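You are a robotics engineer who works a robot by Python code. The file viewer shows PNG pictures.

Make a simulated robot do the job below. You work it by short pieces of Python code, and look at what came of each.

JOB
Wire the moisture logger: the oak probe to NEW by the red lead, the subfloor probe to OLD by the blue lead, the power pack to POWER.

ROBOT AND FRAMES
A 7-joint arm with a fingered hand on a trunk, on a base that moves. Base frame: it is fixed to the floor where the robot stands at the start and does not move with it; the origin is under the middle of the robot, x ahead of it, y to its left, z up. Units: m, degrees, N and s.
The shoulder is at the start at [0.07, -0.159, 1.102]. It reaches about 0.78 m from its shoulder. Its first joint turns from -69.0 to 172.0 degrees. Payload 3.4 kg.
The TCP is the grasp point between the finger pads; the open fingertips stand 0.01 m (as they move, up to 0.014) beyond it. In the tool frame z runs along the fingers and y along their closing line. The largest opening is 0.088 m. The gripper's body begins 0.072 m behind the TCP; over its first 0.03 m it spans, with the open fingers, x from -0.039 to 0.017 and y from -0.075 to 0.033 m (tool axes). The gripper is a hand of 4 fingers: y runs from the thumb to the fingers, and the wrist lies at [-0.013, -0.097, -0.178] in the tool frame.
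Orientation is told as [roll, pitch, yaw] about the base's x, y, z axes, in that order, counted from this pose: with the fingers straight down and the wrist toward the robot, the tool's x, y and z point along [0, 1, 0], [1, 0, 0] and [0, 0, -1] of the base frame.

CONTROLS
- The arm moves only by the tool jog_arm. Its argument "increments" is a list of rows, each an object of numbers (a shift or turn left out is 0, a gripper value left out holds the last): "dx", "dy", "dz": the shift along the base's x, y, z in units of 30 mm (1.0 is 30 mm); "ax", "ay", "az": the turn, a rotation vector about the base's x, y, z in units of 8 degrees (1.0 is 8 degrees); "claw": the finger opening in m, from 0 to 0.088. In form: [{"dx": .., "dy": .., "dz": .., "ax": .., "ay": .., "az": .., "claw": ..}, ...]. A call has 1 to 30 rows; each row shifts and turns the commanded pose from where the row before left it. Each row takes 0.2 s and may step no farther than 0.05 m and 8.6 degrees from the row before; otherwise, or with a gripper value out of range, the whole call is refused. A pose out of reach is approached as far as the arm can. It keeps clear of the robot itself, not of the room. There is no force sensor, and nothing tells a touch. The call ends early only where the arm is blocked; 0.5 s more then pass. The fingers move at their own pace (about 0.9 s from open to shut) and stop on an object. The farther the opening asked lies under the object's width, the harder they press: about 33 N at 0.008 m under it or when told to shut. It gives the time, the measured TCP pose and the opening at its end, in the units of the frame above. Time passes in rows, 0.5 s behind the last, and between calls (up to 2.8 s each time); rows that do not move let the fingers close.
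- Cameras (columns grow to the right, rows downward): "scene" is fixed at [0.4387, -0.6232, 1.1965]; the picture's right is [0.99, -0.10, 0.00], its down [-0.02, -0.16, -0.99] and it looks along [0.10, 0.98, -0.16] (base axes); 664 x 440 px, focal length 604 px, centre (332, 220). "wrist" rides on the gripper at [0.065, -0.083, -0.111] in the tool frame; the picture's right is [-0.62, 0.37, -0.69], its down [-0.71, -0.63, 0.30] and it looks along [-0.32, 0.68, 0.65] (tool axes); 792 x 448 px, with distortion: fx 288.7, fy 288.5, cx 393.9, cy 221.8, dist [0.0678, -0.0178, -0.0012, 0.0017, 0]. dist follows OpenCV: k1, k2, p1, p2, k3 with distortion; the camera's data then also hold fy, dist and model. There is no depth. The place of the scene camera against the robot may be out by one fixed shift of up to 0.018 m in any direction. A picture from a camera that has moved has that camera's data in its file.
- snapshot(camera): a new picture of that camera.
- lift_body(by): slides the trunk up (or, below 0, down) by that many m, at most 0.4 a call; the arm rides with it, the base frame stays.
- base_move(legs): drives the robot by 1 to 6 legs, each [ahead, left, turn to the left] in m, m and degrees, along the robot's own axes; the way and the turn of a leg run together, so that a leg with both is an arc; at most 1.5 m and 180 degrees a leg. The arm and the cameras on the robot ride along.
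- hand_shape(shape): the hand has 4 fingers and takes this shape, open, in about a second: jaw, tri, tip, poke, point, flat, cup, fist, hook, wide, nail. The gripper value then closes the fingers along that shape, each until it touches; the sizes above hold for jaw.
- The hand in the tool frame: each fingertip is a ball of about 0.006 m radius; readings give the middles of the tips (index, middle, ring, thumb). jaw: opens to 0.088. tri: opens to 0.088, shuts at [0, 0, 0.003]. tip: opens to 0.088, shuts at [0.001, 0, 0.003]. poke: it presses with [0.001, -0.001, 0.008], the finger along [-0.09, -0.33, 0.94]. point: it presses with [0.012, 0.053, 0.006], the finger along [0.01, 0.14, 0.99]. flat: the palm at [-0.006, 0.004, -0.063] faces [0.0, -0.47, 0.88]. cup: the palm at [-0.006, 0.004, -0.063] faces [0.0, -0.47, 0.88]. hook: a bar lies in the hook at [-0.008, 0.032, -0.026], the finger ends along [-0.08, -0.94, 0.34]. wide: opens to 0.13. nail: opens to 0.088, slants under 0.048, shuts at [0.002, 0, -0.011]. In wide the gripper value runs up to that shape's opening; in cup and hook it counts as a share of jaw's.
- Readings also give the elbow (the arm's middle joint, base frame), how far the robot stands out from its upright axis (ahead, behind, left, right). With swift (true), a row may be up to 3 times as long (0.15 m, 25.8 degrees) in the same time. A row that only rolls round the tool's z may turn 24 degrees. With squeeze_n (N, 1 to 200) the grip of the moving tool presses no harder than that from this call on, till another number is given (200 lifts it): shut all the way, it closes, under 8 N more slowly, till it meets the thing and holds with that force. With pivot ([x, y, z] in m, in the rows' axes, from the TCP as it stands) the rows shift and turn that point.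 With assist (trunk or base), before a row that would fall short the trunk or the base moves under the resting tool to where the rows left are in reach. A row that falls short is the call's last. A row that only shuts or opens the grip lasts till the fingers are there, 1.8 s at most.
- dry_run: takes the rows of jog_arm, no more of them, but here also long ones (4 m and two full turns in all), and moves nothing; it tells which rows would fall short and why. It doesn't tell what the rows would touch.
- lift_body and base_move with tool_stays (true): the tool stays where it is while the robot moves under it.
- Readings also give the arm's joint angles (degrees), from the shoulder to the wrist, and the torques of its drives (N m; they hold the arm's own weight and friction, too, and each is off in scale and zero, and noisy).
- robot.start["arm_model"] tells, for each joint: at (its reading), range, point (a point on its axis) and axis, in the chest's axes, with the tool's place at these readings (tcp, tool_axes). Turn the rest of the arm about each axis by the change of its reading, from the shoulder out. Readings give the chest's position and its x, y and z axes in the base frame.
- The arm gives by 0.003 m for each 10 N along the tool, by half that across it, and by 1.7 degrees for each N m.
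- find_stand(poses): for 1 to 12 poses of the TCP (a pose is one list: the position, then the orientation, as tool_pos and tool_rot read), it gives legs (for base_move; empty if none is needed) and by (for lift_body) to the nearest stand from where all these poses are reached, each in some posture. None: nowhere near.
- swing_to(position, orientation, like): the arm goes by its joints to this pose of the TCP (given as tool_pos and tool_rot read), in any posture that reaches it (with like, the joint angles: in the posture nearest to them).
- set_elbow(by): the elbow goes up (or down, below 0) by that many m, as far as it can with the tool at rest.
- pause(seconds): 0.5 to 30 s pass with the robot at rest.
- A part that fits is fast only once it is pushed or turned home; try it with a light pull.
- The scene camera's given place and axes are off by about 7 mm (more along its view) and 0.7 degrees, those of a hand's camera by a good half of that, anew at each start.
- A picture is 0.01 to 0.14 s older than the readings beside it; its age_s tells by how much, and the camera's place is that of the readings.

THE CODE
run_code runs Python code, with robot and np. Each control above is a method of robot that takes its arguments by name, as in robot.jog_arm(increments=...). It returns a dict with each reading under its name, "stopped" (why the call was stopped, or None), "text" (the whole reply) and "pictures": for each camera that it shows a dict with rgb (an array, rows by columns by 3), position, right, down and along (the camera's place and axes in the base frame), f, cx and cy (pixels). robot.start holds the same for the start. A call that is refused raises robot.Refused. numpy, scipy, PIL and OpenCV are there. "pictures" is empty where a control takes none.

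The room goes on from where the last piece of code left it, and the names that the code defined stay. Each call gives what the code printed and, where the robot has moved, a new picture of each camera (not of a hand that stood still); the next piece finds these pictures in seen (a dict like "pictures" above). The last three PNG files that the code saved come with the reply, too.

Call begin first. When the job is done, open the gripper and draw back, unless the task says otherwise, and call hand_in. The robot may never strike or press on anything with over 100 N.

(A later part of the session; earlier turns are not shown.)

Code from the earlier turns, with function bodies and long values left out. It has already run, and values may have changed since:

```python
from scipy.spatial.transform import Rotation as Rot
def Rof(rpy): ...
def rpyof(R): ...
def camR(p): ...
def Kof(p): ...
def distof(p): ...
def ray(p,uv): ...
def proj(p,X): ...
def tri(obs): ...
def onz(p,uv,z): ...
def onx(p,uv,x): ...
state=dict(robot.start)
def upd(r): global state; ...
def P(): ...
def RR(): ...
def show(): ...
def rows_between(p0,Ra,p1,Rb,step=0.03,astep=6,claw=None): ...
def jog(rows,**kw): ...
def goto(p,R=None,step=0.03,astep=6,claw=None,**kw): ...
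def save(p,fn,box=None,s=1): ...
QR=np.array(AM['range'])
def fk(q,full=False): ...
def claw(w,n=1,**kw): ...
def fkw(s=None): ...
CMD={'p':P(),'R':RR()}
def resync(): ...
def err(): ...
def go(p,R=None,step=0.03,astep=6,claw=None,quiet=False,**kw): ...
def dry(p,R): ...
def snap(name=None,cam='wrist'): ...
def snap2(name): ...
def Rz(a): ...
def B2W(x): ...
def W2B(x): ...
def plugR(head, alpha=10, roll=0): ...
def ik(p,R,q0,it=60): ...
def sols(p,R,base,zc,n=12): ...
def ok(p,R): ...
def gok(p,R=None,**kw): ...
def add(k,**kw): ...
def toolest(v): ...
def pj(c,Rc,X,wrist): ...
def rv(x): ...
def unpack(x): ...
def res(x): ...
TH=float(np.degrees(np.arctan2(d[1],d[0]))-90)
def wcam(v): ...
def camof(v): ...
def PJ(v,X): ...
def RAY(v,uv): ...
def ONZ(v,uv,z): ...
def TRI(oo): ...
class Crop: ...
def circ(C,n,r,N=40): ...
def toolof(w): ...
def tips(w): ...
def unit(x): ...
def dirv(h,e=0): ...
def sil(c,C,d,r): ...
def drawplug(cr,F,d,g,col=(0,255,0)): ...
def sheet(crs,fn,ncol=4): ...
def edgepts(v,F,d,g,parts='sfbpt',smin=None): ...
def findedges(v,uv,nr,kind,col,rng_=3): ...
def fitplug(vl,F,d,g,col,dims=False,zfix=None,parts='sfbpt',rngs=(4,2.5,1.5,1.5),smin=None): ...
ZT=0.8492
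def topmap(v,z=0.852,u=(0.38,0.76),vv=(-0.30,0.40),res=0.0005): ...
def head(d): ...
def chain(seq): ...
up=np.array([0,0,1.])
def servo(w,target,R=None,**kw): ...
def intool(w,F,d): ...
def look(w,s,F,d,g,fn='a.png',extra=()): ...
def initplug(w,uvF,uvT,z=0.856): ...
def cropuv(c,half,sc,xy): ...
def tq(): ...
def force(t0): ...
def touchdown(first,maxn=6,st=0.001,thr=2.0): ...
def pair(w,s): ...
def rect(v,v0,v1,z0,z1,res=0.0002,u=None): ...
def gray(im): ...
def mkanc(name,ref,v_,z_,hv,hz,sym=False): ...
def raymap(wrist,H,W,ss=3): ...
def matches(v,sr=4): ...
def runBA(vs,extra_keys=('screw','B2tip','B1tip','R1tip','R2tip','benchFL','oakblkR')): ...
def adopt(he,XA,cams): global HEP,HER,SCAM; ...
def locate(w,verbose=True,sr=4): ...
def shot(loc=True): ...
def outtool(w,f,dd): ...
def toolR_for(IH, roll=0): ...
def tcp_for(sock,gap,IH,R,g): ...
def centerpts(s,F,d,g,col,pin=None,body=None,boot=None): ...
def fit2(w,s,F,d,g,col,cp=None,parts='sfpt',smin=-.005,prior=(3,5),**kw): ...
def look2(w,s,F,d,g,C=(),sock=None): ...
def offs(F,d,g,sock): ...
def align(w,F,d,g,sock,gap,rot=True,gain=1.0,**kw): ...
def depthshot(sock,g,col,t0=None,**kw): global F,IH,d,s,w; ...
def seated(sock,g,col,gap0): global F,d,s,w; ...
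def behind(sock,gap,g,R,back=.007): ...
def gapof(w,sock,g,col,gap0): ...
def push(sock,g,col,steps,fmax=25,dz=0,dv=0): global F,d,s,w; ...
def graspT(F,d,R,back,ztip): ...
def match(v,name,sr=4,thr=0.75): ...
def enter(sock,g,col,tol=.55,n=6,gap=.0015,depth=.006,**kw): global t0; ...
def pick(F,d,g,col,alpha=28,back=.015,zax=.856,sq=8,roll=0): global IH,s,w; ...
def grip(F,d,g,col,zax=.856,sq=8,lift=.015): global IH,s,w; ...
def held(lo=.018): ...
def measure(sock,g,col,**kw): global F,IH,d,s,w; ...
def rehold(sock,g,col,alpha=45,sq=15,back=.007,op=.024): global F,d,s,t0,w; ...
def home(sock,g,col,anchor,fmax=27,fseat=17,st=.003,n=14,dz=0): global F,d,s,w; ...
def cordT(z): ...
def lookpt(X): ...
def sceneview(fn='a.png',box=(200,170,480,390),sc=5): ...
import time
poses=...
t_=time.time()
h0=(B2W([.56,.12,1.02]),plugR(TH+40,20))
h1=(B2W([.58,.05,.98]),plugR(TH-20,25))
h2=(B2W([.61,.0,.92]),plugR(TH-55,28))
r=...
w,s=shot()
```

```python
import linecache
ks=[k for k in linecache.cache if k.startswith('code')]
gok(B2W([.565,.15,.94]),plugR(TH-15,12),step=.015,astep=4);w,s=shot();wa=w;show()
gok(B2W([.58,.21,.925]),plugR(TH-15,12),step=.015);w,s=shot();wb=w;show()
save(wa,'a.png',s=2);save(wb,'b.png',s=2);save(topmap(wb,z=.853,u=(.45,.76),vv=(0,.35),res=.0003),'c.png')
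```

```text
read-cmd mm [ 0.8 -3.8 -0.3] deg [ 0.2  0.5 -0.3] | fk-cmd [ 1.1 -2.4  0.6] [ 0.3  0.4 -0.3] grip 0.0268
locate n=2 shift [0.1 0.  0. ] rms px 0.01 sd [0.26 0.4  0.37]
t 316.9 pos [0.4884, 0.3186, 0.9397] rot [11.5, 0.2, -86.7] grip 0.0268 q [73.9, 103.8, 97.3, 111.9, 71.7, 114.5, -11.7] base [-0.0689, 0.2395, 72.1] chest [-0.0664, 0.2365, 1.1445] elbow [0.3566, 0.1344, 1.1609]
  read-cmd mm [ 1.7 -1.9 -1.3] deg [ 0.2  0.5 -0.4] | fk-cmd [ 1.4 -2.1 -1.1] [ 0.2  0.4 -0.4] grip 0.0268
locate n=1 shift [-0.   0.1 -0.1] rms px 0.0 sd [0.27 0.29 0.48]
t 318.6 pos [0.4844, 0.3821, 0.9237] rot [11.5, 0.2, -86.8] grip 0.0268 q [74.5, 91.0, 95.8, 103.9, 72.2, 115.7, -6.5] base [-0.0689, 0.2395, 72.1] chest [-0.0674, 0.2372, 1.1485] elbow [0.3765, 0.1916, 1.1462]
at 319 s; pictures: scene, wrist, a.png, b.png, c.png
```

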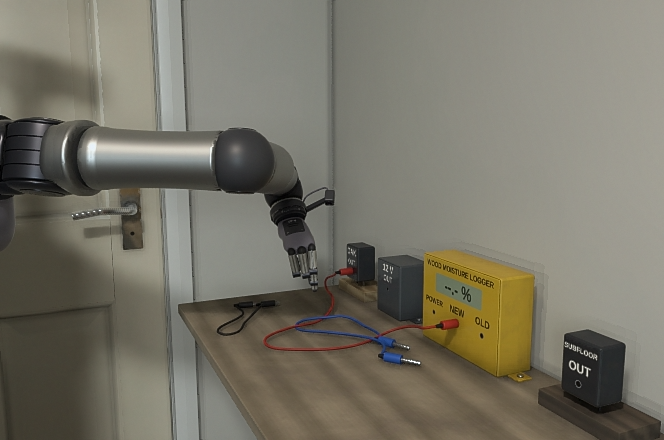

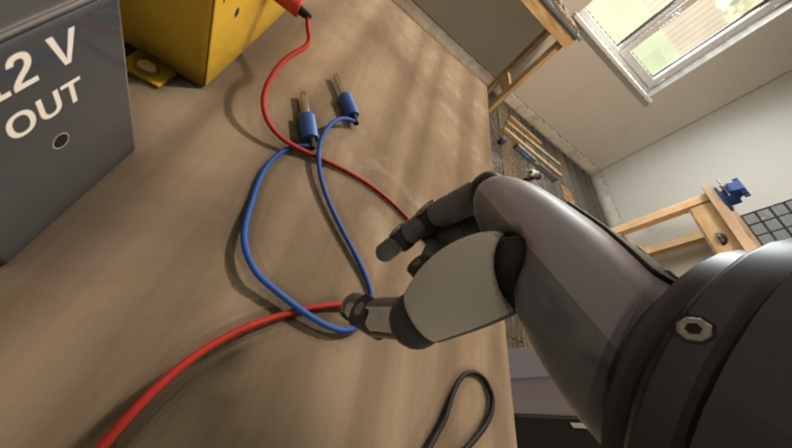

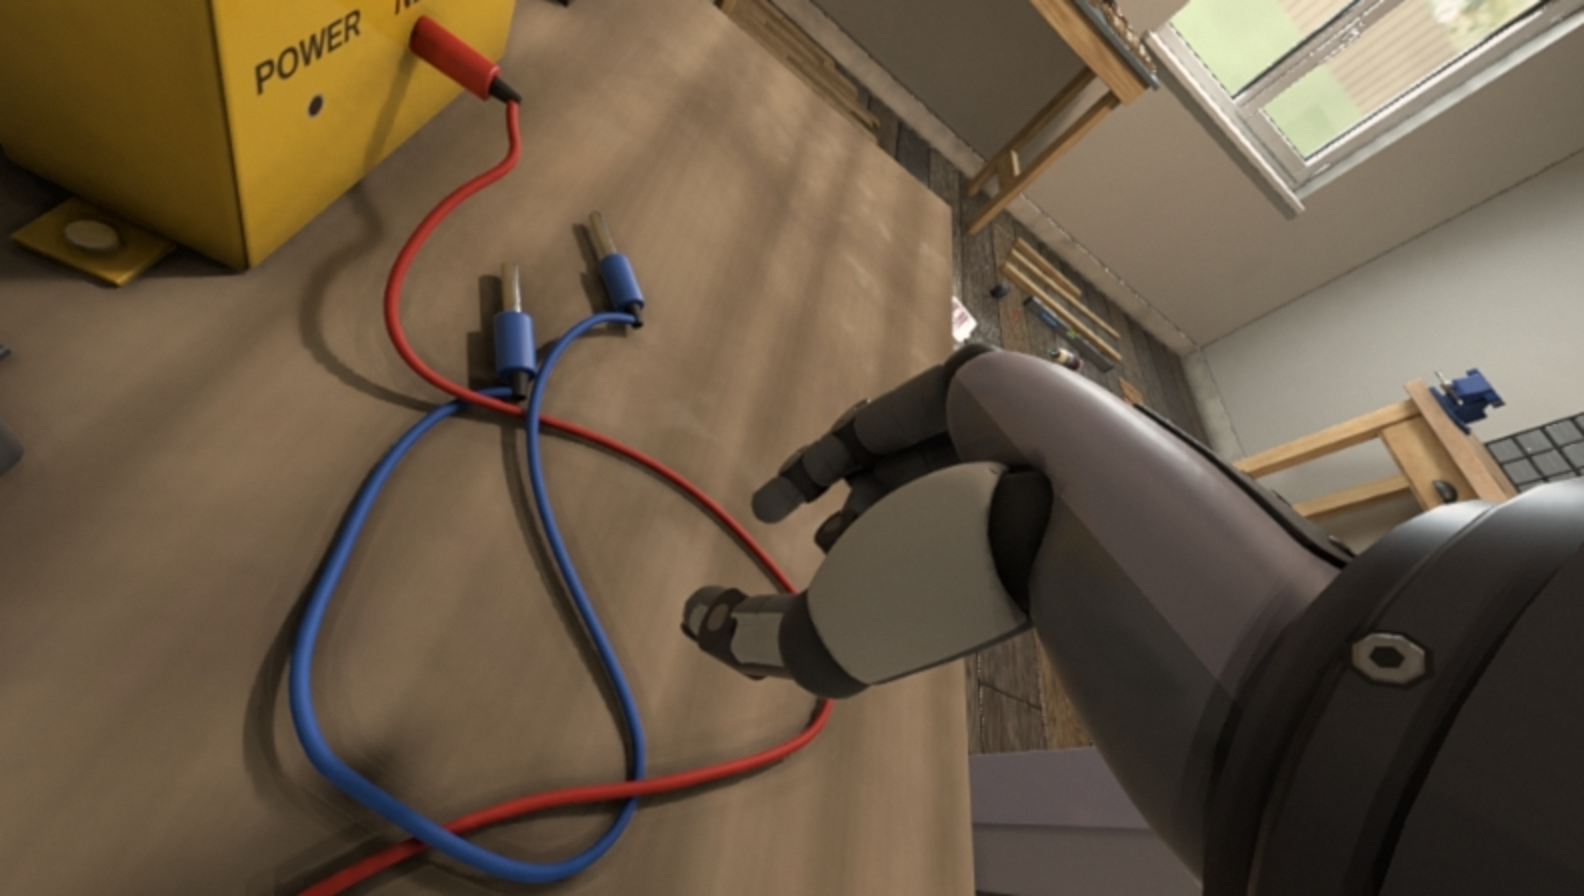

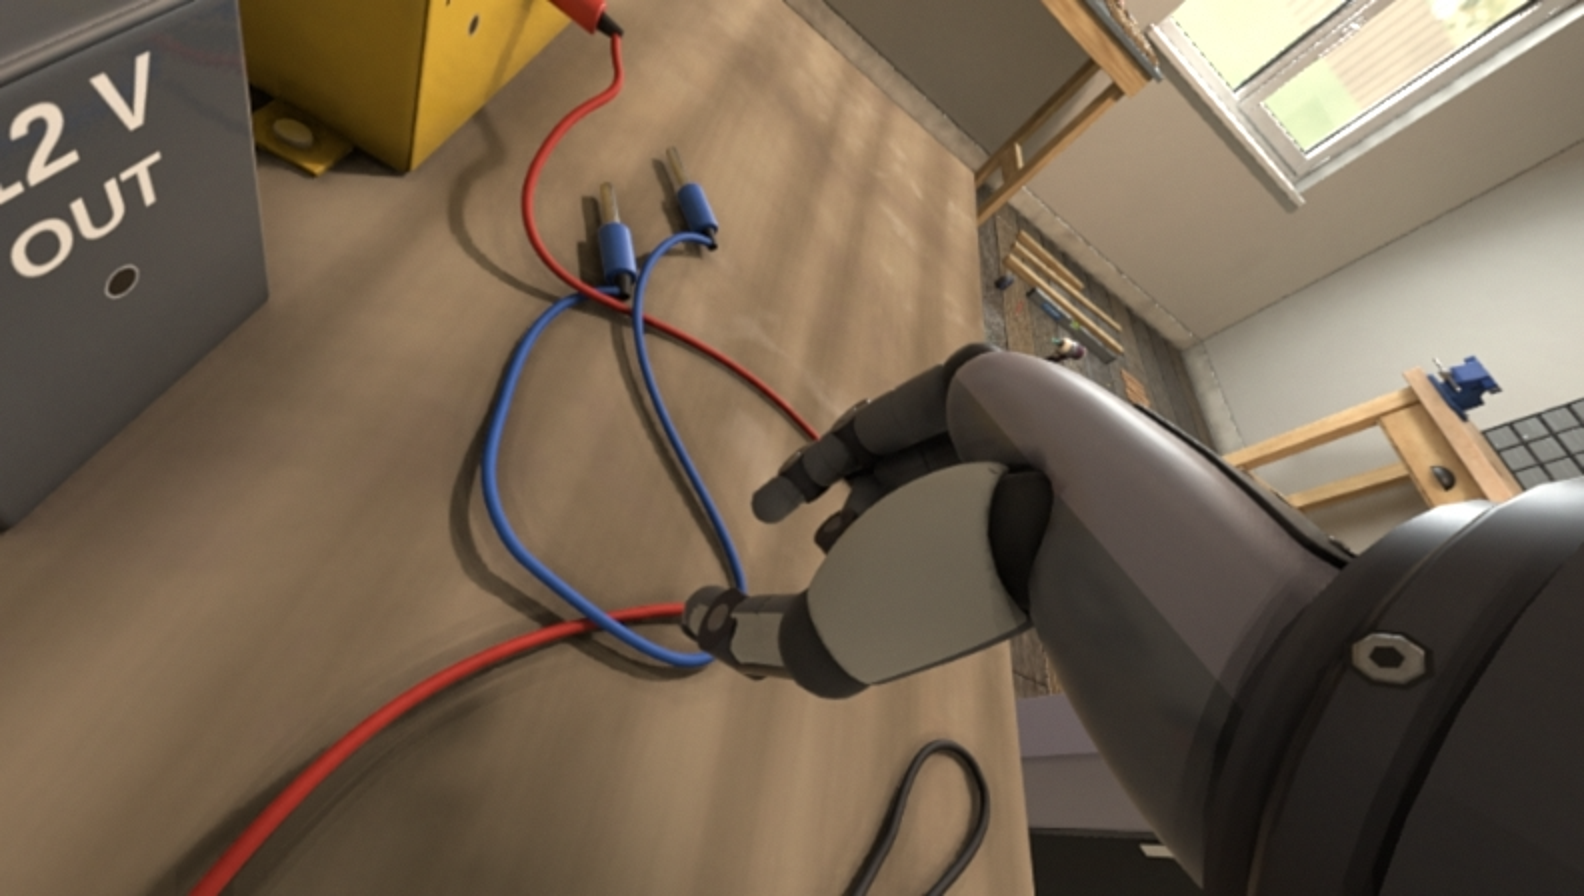

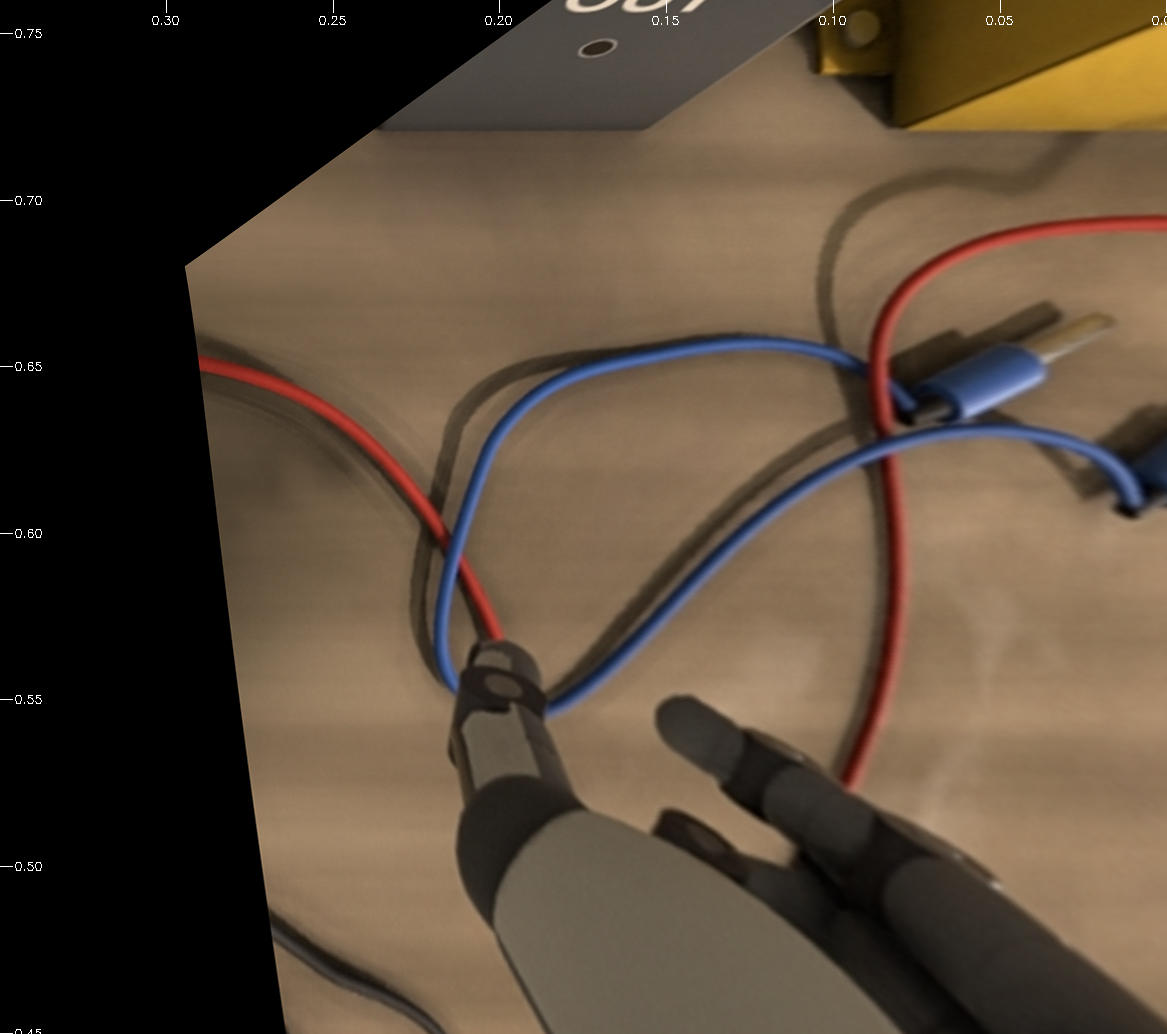

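```python
pts=np.array([(345,535),(310,625),(300,680),(306,730),(328,770),(370,802),(425,835),(480,863),(535,874)])/2
crs=[]
for z in(.856,.860,.864,.868):
    X=np.array([ONZ(wa,p,z) for p in pts]);a=Crop(s,(322,322),(34,14),12,1.5).line(X);b=Crop(wb,(290,275),(70,60),3,1.3).line(X);crs+=[a,b]
sheet(crs,'a.png',2)
for p in pts: print(W2B(ONZ(wa,p,.862)))
```

```text
[0.6539 0.1521 0.862 ]
[0.6481 0.1765 0.862 ]
[0.6428 0.1889 0.862 ]
[0.6356 0.1988 0.862 ]
[0.6267 0.2056 0.862 ]
[0.6148 0.2102 0.862 ]
[0.5996 0.2145 0.862 ]
[0.5842 0.2181 0.862 ]
[0.5695 0.2184 0.862 ]
at 319 s; pictures: a.png
```

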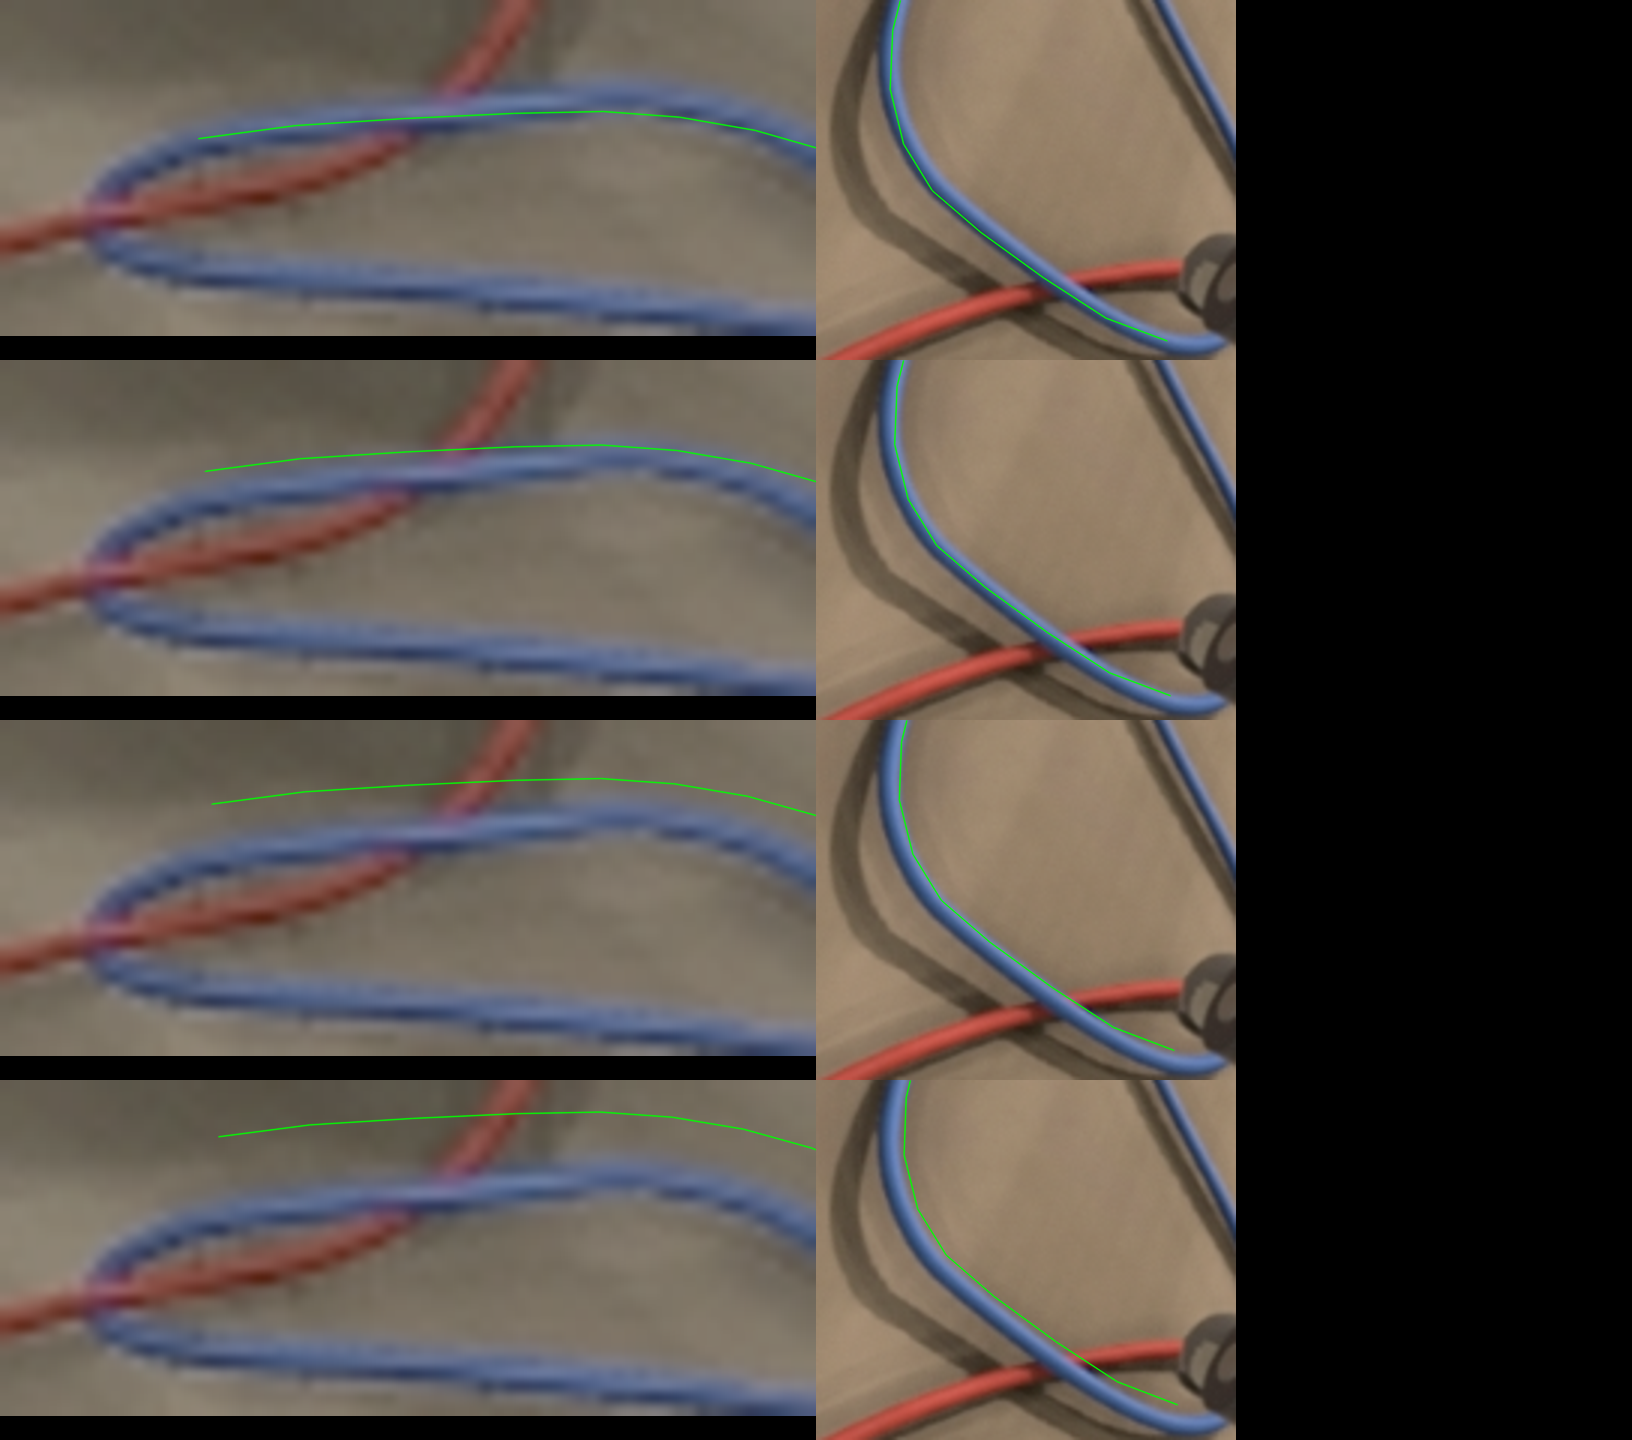

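```python
Ap=ONZ(wa,pts[4],.8578);print(W2B(Ap))
Rc_=plugR(TH-28,20);claw(0.013)
def cordT(z): 
    C=Ap.copy();C[2]=z;return C-Rc_@np.array([0.0005,-0.0008,0.003])
chain([(cordT(ZT+.03),Rc_),(cordT(ZT+.008),Rc_),(cordT(ZT+.15),Rc_),(cordT(ZT+.3),Rc_),(cordT(ZT+.45),Rc_)])
servo(w,cordT(ZT+.028),Rc_,step=.012,astep=4);w,s=shot();print(state['fingertips']);show()
lookpt(Ap)
```

```text
[0.6268 0.2054 0.8578]
[2, 3, 5, 7, 9] every row is in reach

  read-cmd mm [ 1.1 -2.3 -1.5] deg [ 0.6  0.5 -0.2] | fk-cmd [ 1.1 -1.2 -1.4] [ 0.6  0.3 -0.2] grip 0.0141
locate n=3 shift [0.9 0.1 0.4] rms px 0.03 sd [0.09 0.18 0.17]
[[0.0002, 0.0117, 0.0033], [-0.0072, -0.0032, -0.0398], [-0.0211, -0.0055, -0.0463], [-0.0004, -0.0134, 0.0026]]
t 321.9 pos [0.5263, 0.3945, 0.8796] rot [19.9, 0.2, -99.3] grip 0.0141 q [71.7, 81.4, 91.6, 87.1, 69.2, 110.2, 3.4] base [-0.0689, 0.2395, 72.1] chest [-0.0672, 0.2375, 1.1486] elbow [0.3807, 0.2349, 1.1279]
at 322 s; pictures: scene, wrist, a.png
```

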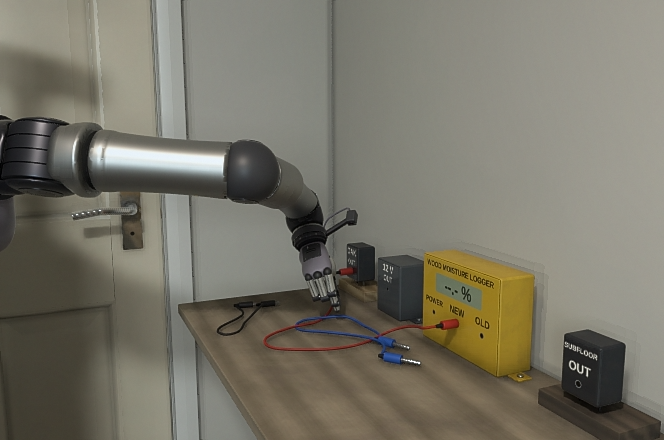

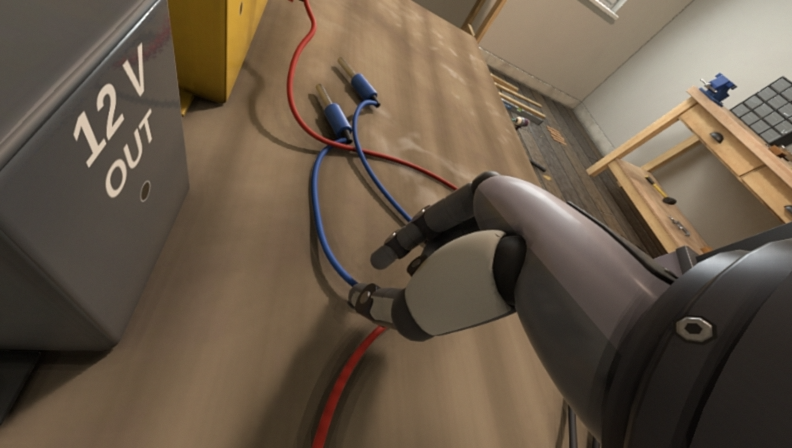

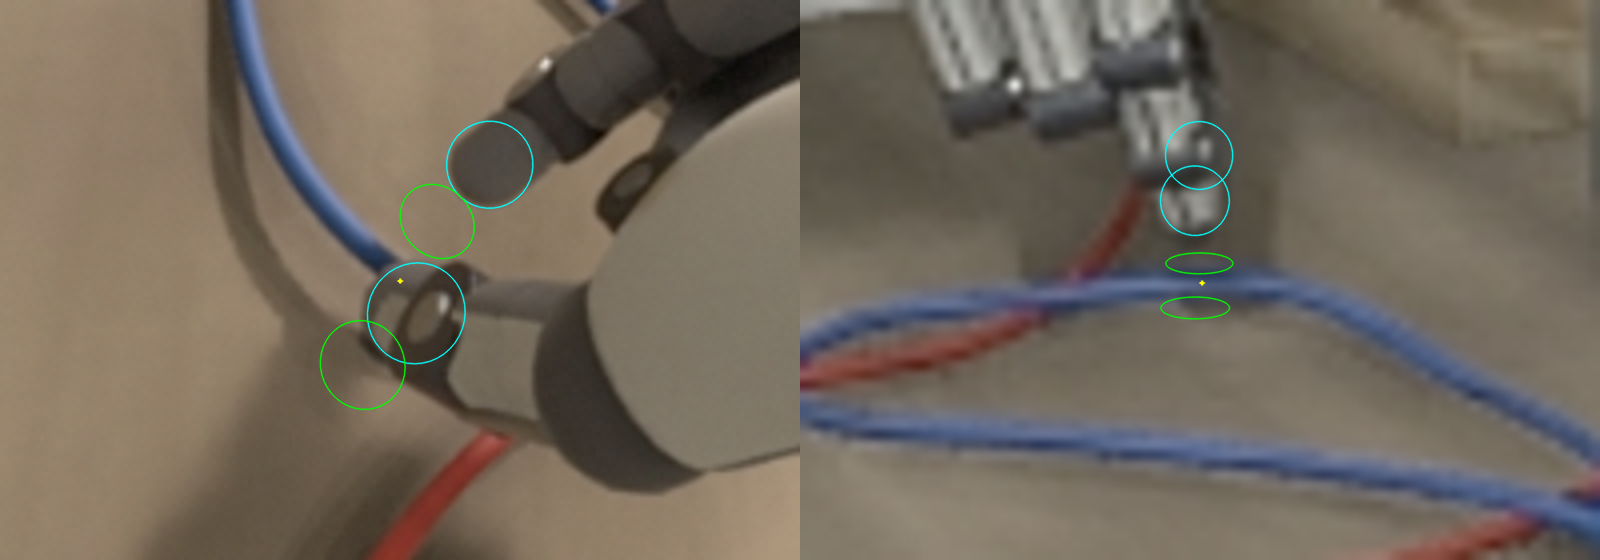

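```python
servo(w,cordT(ZT+.0135),Rc_,step=.004);t0=tq()
for i in range(9):
    go(CMD['p']-.001*up,quiet=True);f=force(t0);z=(P()[2]+fkw()[0][2])/2;print('  z',round(z,4),'cmd',round(CMD['p'][2],4),'F',W2B(f).round(1))
    if f[2]>1.5 and z<ZT+.0125: break
w,s=shot();A=pair(w,s);print(tips(w)[[0,3],2]-ZT)
claw(0.0,squeeze_n=6);w,s=shot();Bq=pair(w,s);print(state['fingertips'],state['grip_width'])
go(CMD['p']+.03*up,step=.005);w,s=shot();print(state['fingertips'],state['grip_width'])
save(np.vstack([A,Bq,pair(w,s)]),'a.png')
```

```text
read-cmd mm [ 3.5 -4.6  1.2] deg [ 0.4  0.4 -0.1] | fk-cmd [ 1.9 -3.4  0.7] [ 0.5  0.3 -0.1] grip 0.0141
  z 0.8661 cmd 0.8657 F [-0.3  0.7  0.9]
  z 0.8645 cmd 0.8647 F [-0.2  0.2  0.2]
  z 0.864 cmd 0.8637 F [ 0.1  0.3 -0.4]
  z 0.8627 cmd 0.8627 F [-0.2  0.5  0.7]
  z 0.8614 cmd 0.8617 F [-0.2  0.2  0.3]
  z 0.861 cmd 0.8607 F [-0.4  0.7  1.1]
  z 0.8604 cmd 0.8597 F [0.1 0.6 1.9]
locate n=2 shift [ 0.5 -0.3  0.3] rms px 0.03 sd [0.15 0.28 0.28]
[0.0083 0.0087]
locate n=2 shift [ 0.  -0.5  0.1] rms px 0.05 sd [0.16 0.3  0.29]
[[0.0002, 0.006, 0.0044], [-0.0072, -0.0032, -0.0398], [-0.0211, -0.0055, -0.0463], [0.0003, -0.007, 0.0036]] 0.0
  read-cmd mm [ 1.6 -3.5 -0.5] deg [ 0.4  0.5 -0.1] | fk-cmd [ 0.5 -3.5  1. ] [ 0.4  0.3 -0.1] grip 0.0
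locate n=4 shift [ 0.5 -0.5  0.2] rms px 0.04 sd [0.07 0.13 0.16]
[[0.0018, 0.006, 0.0041], [-0.0079, -0.0025, -0.0455], [-0.0213, -0.0051, -0.0506], [0.001, -0.0051, 0.0034]] 0.0
at 331 s; pictures: scene, wrist, a.png
```

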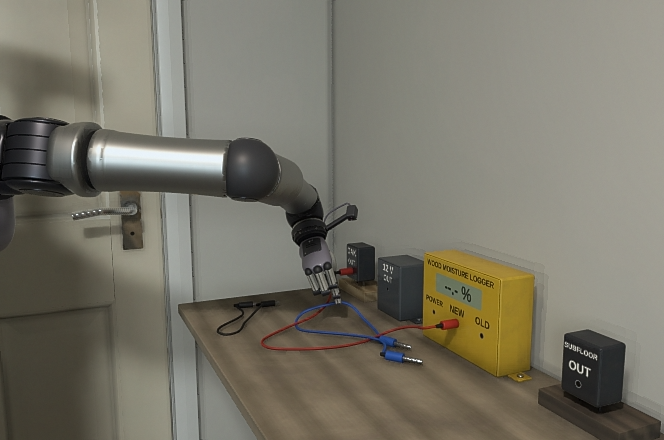

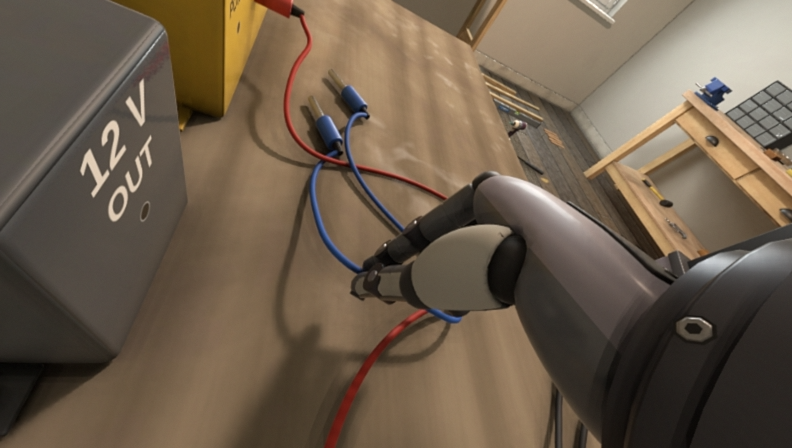

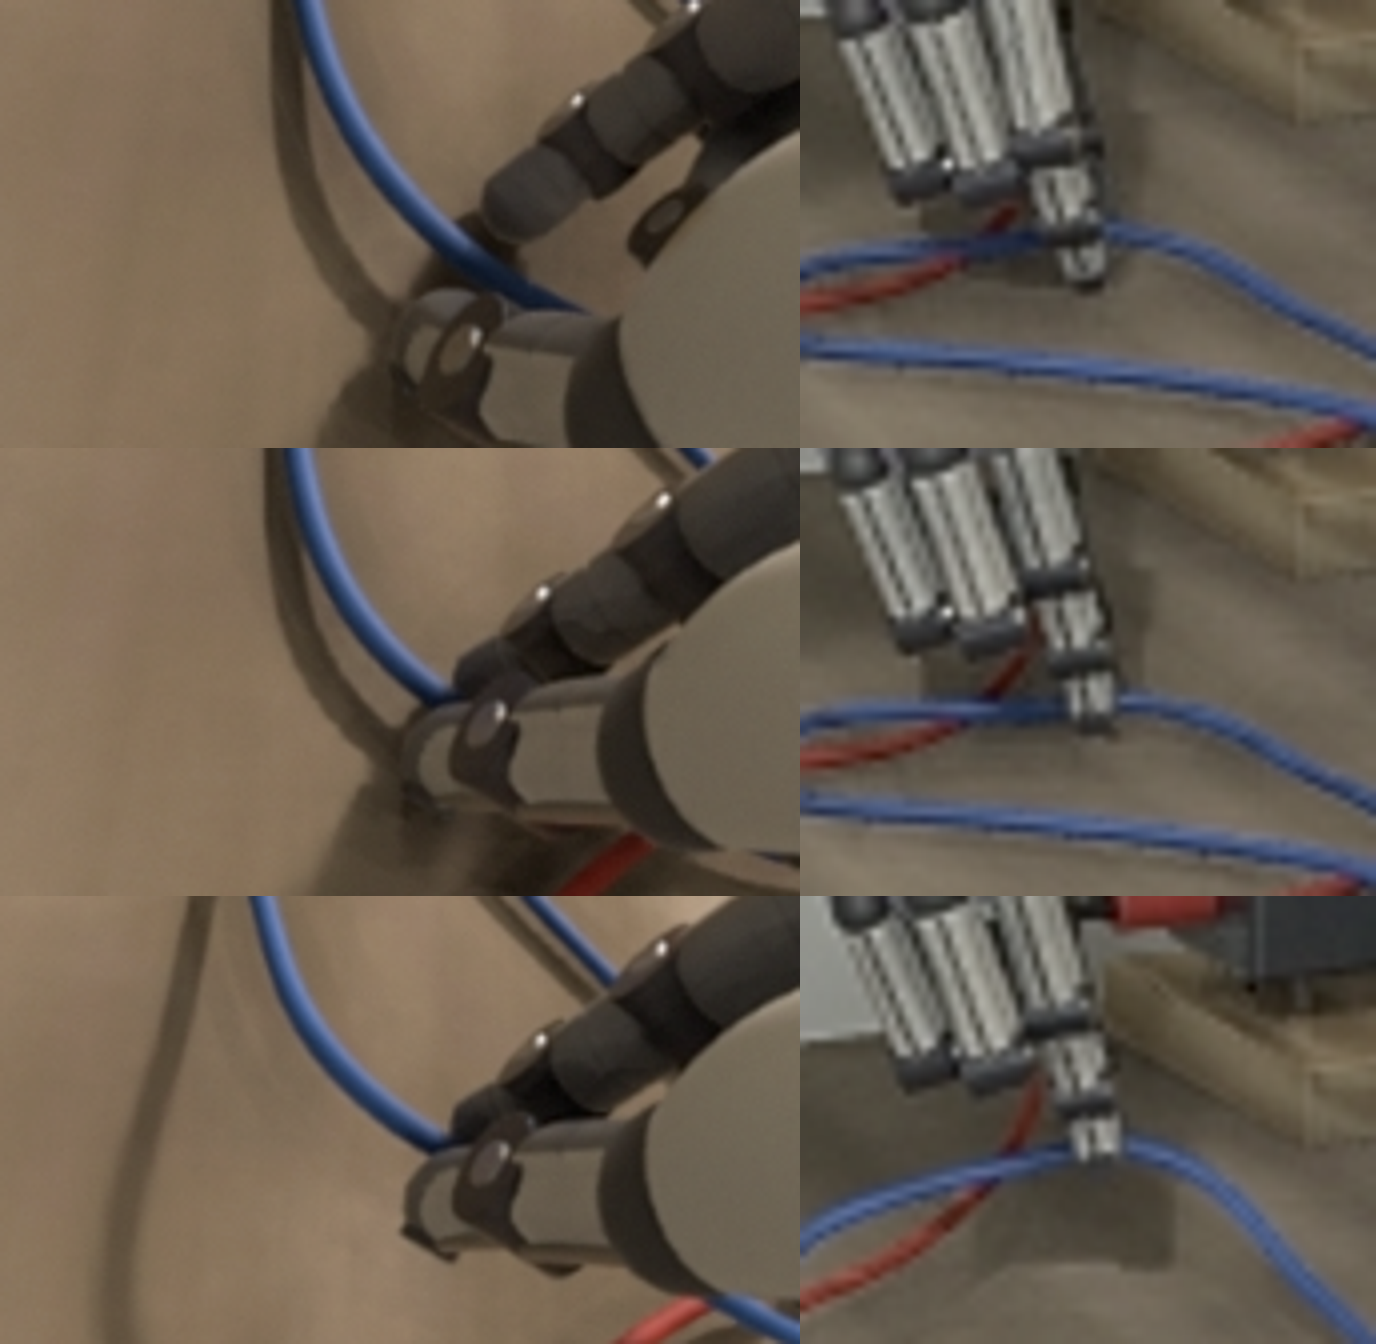

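```python
go(CMD['p']+B2W([-.005,.015,.05]),step=.005);w,s=shot(False);print(state['fingertips']);A=pair(w,s);S1=Crop(s,(345,310),(90,60),5,1.2).im
go(CMD['p']+B2W([-.005,.01,.05]),step=.005);w,s=shot(False);print(state['fingertips']);S2=Crop(s,(345,310),(90,60),5,1.2).im
save(np.vstack([A,pair(w,s)]),'b.png');save(np.hstack([S1,S2]),'a.png')
```

```text
read-cmd mm [ 2.7 -4.6 -0.7] deg [ 0.5  0.5 -0.1] | fk-cmd [ 2.6 -6.2  1.8] [ 0.5  0.3 -0.2] grip 0.0
[[0.0018, 0.006, 0.0041], [-0.0079, -0.0025, -0.0455], [-0.0213, -0.0051, -0.0506], [0.001, -0.0051, 0.0034]]
  read-cmd mm [ 2.4 -4.3 -0.8] deg [ 0.4  0.5 -0.1] | fk-cmd [ 0.8 -3.1 -0.2] [ 0.3  0.3 -0. ] grip 0.0
[[0.0018, 0.006, 0.0041], [-0.0079, -0.0025, -0.0455], [-0.0213, -0.0051, -0.0506], [0.001, -0.0051, 0.0034]]
at 337 s; pictures: scene, wrist, b.png, a.png
```

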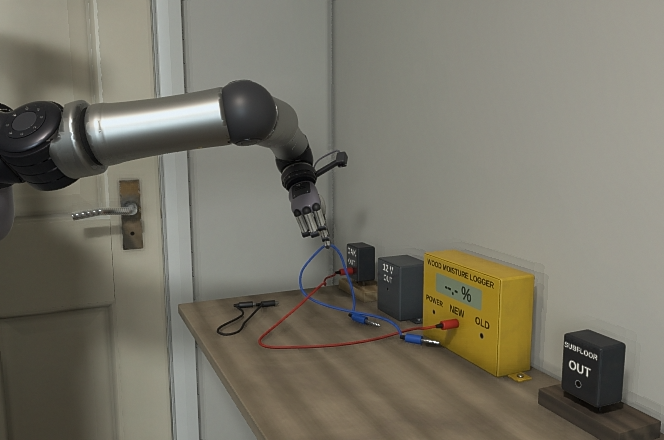

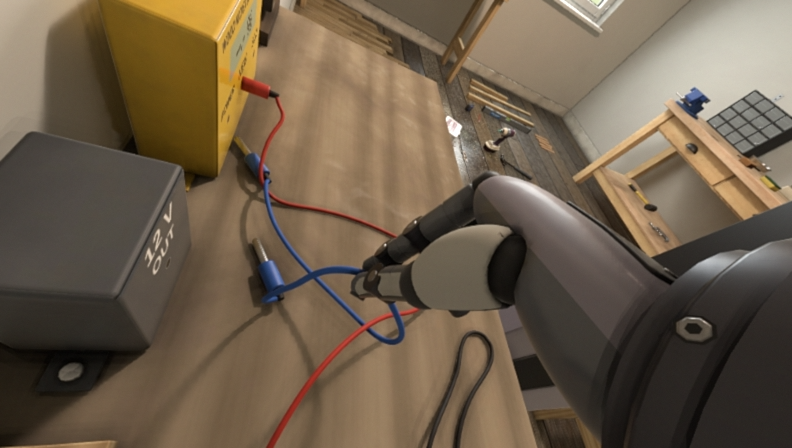

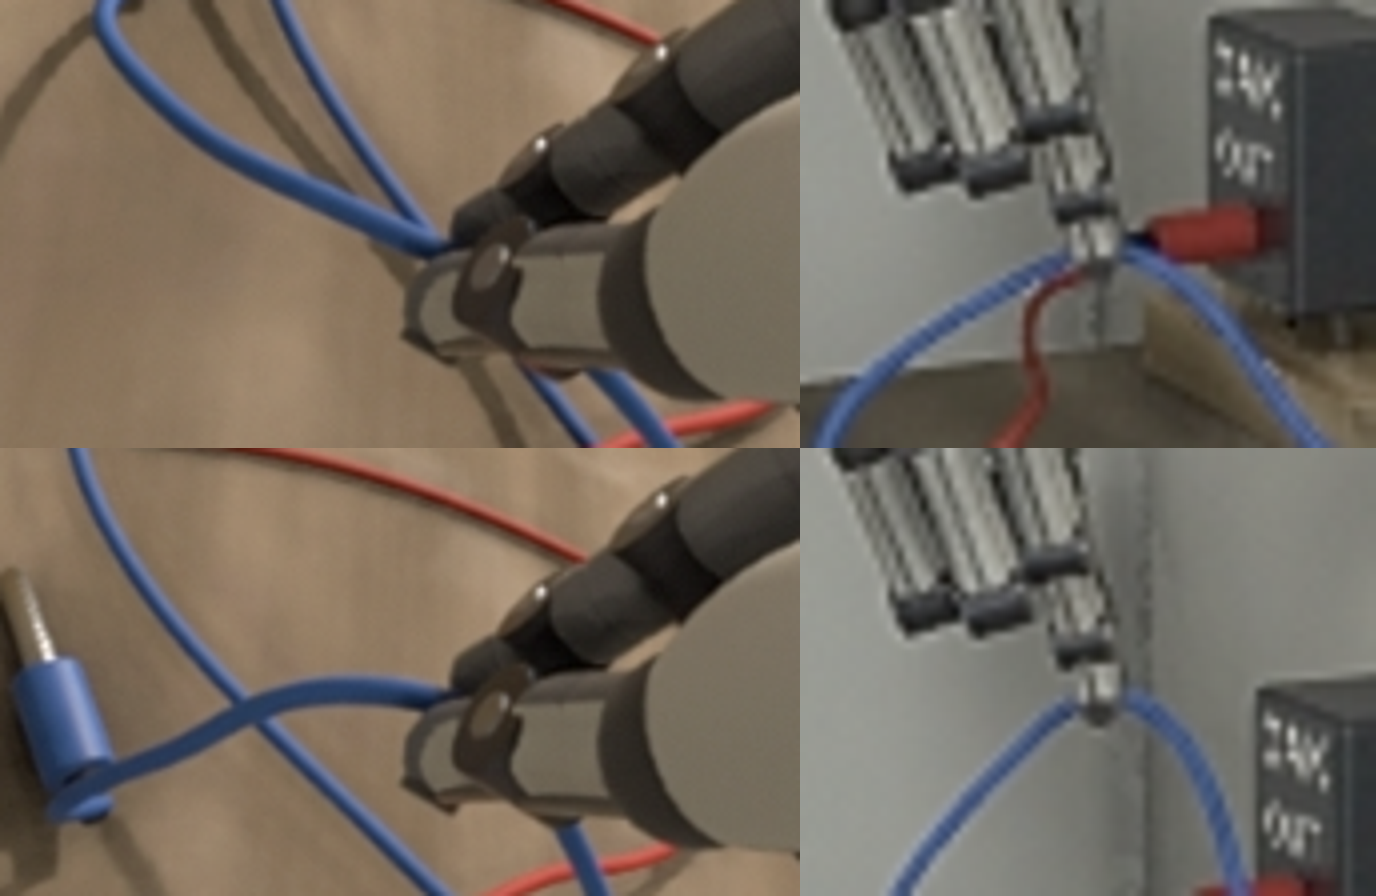

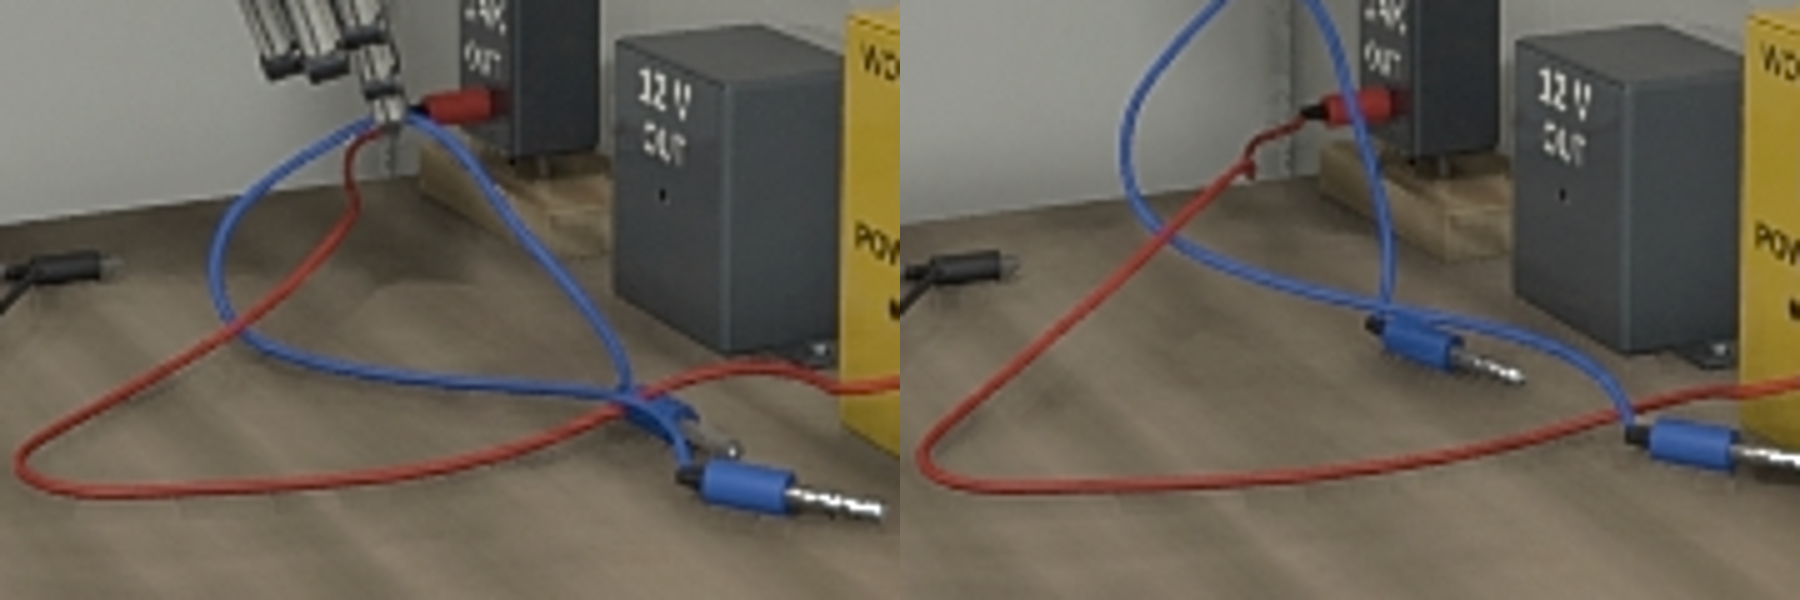

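```python
def liftshot(dl,step=.005):
    global w,s
    gok(CMD['p']+B2W(dl),step=step);w,s=shot(False);print(W2B(CMD['p']),state['fingertips'][0],state['fingertips'][3]);return Crop(s,(345,270),(100,100),4,1.2).im
S1=liftshot([-.01,.01,.06]);A=pair(w,s);S2=liftshot([-.005,.005,.06])
save(np.vstack([A,pair(w,s)]),'b.png');save(np.hstack([S1,S2]),'a.png')
```

```text
read-cmd mm [ 0.9 -2.7 -1.7] deg [ 0.4  0.5 -0.1] | fk-cmd [ 0.2 -3.2  0.2] [ 0.4  0.4 -0.1] grip 0.0
[0.6045 0.2431 1.0497] [0.0018, 0.006, 0.0041] [0.001, -0.0051, 0.0034]
  read-cmd mm [ 2.1 -4.9 -0.8] deg [ 0.4  0.5 -0.1] | fk-cmd [ 0.9 -3.  -2.1] [ 0.4  0.4 -0.1] grip 0.0
[0.5995 0.2481 1.1097] [0.0018, 0.006, 0.0041] [0.001, -0.0051, 0.0034]
at 346 s; pictures: scene, wrist, b.png, a.png
```

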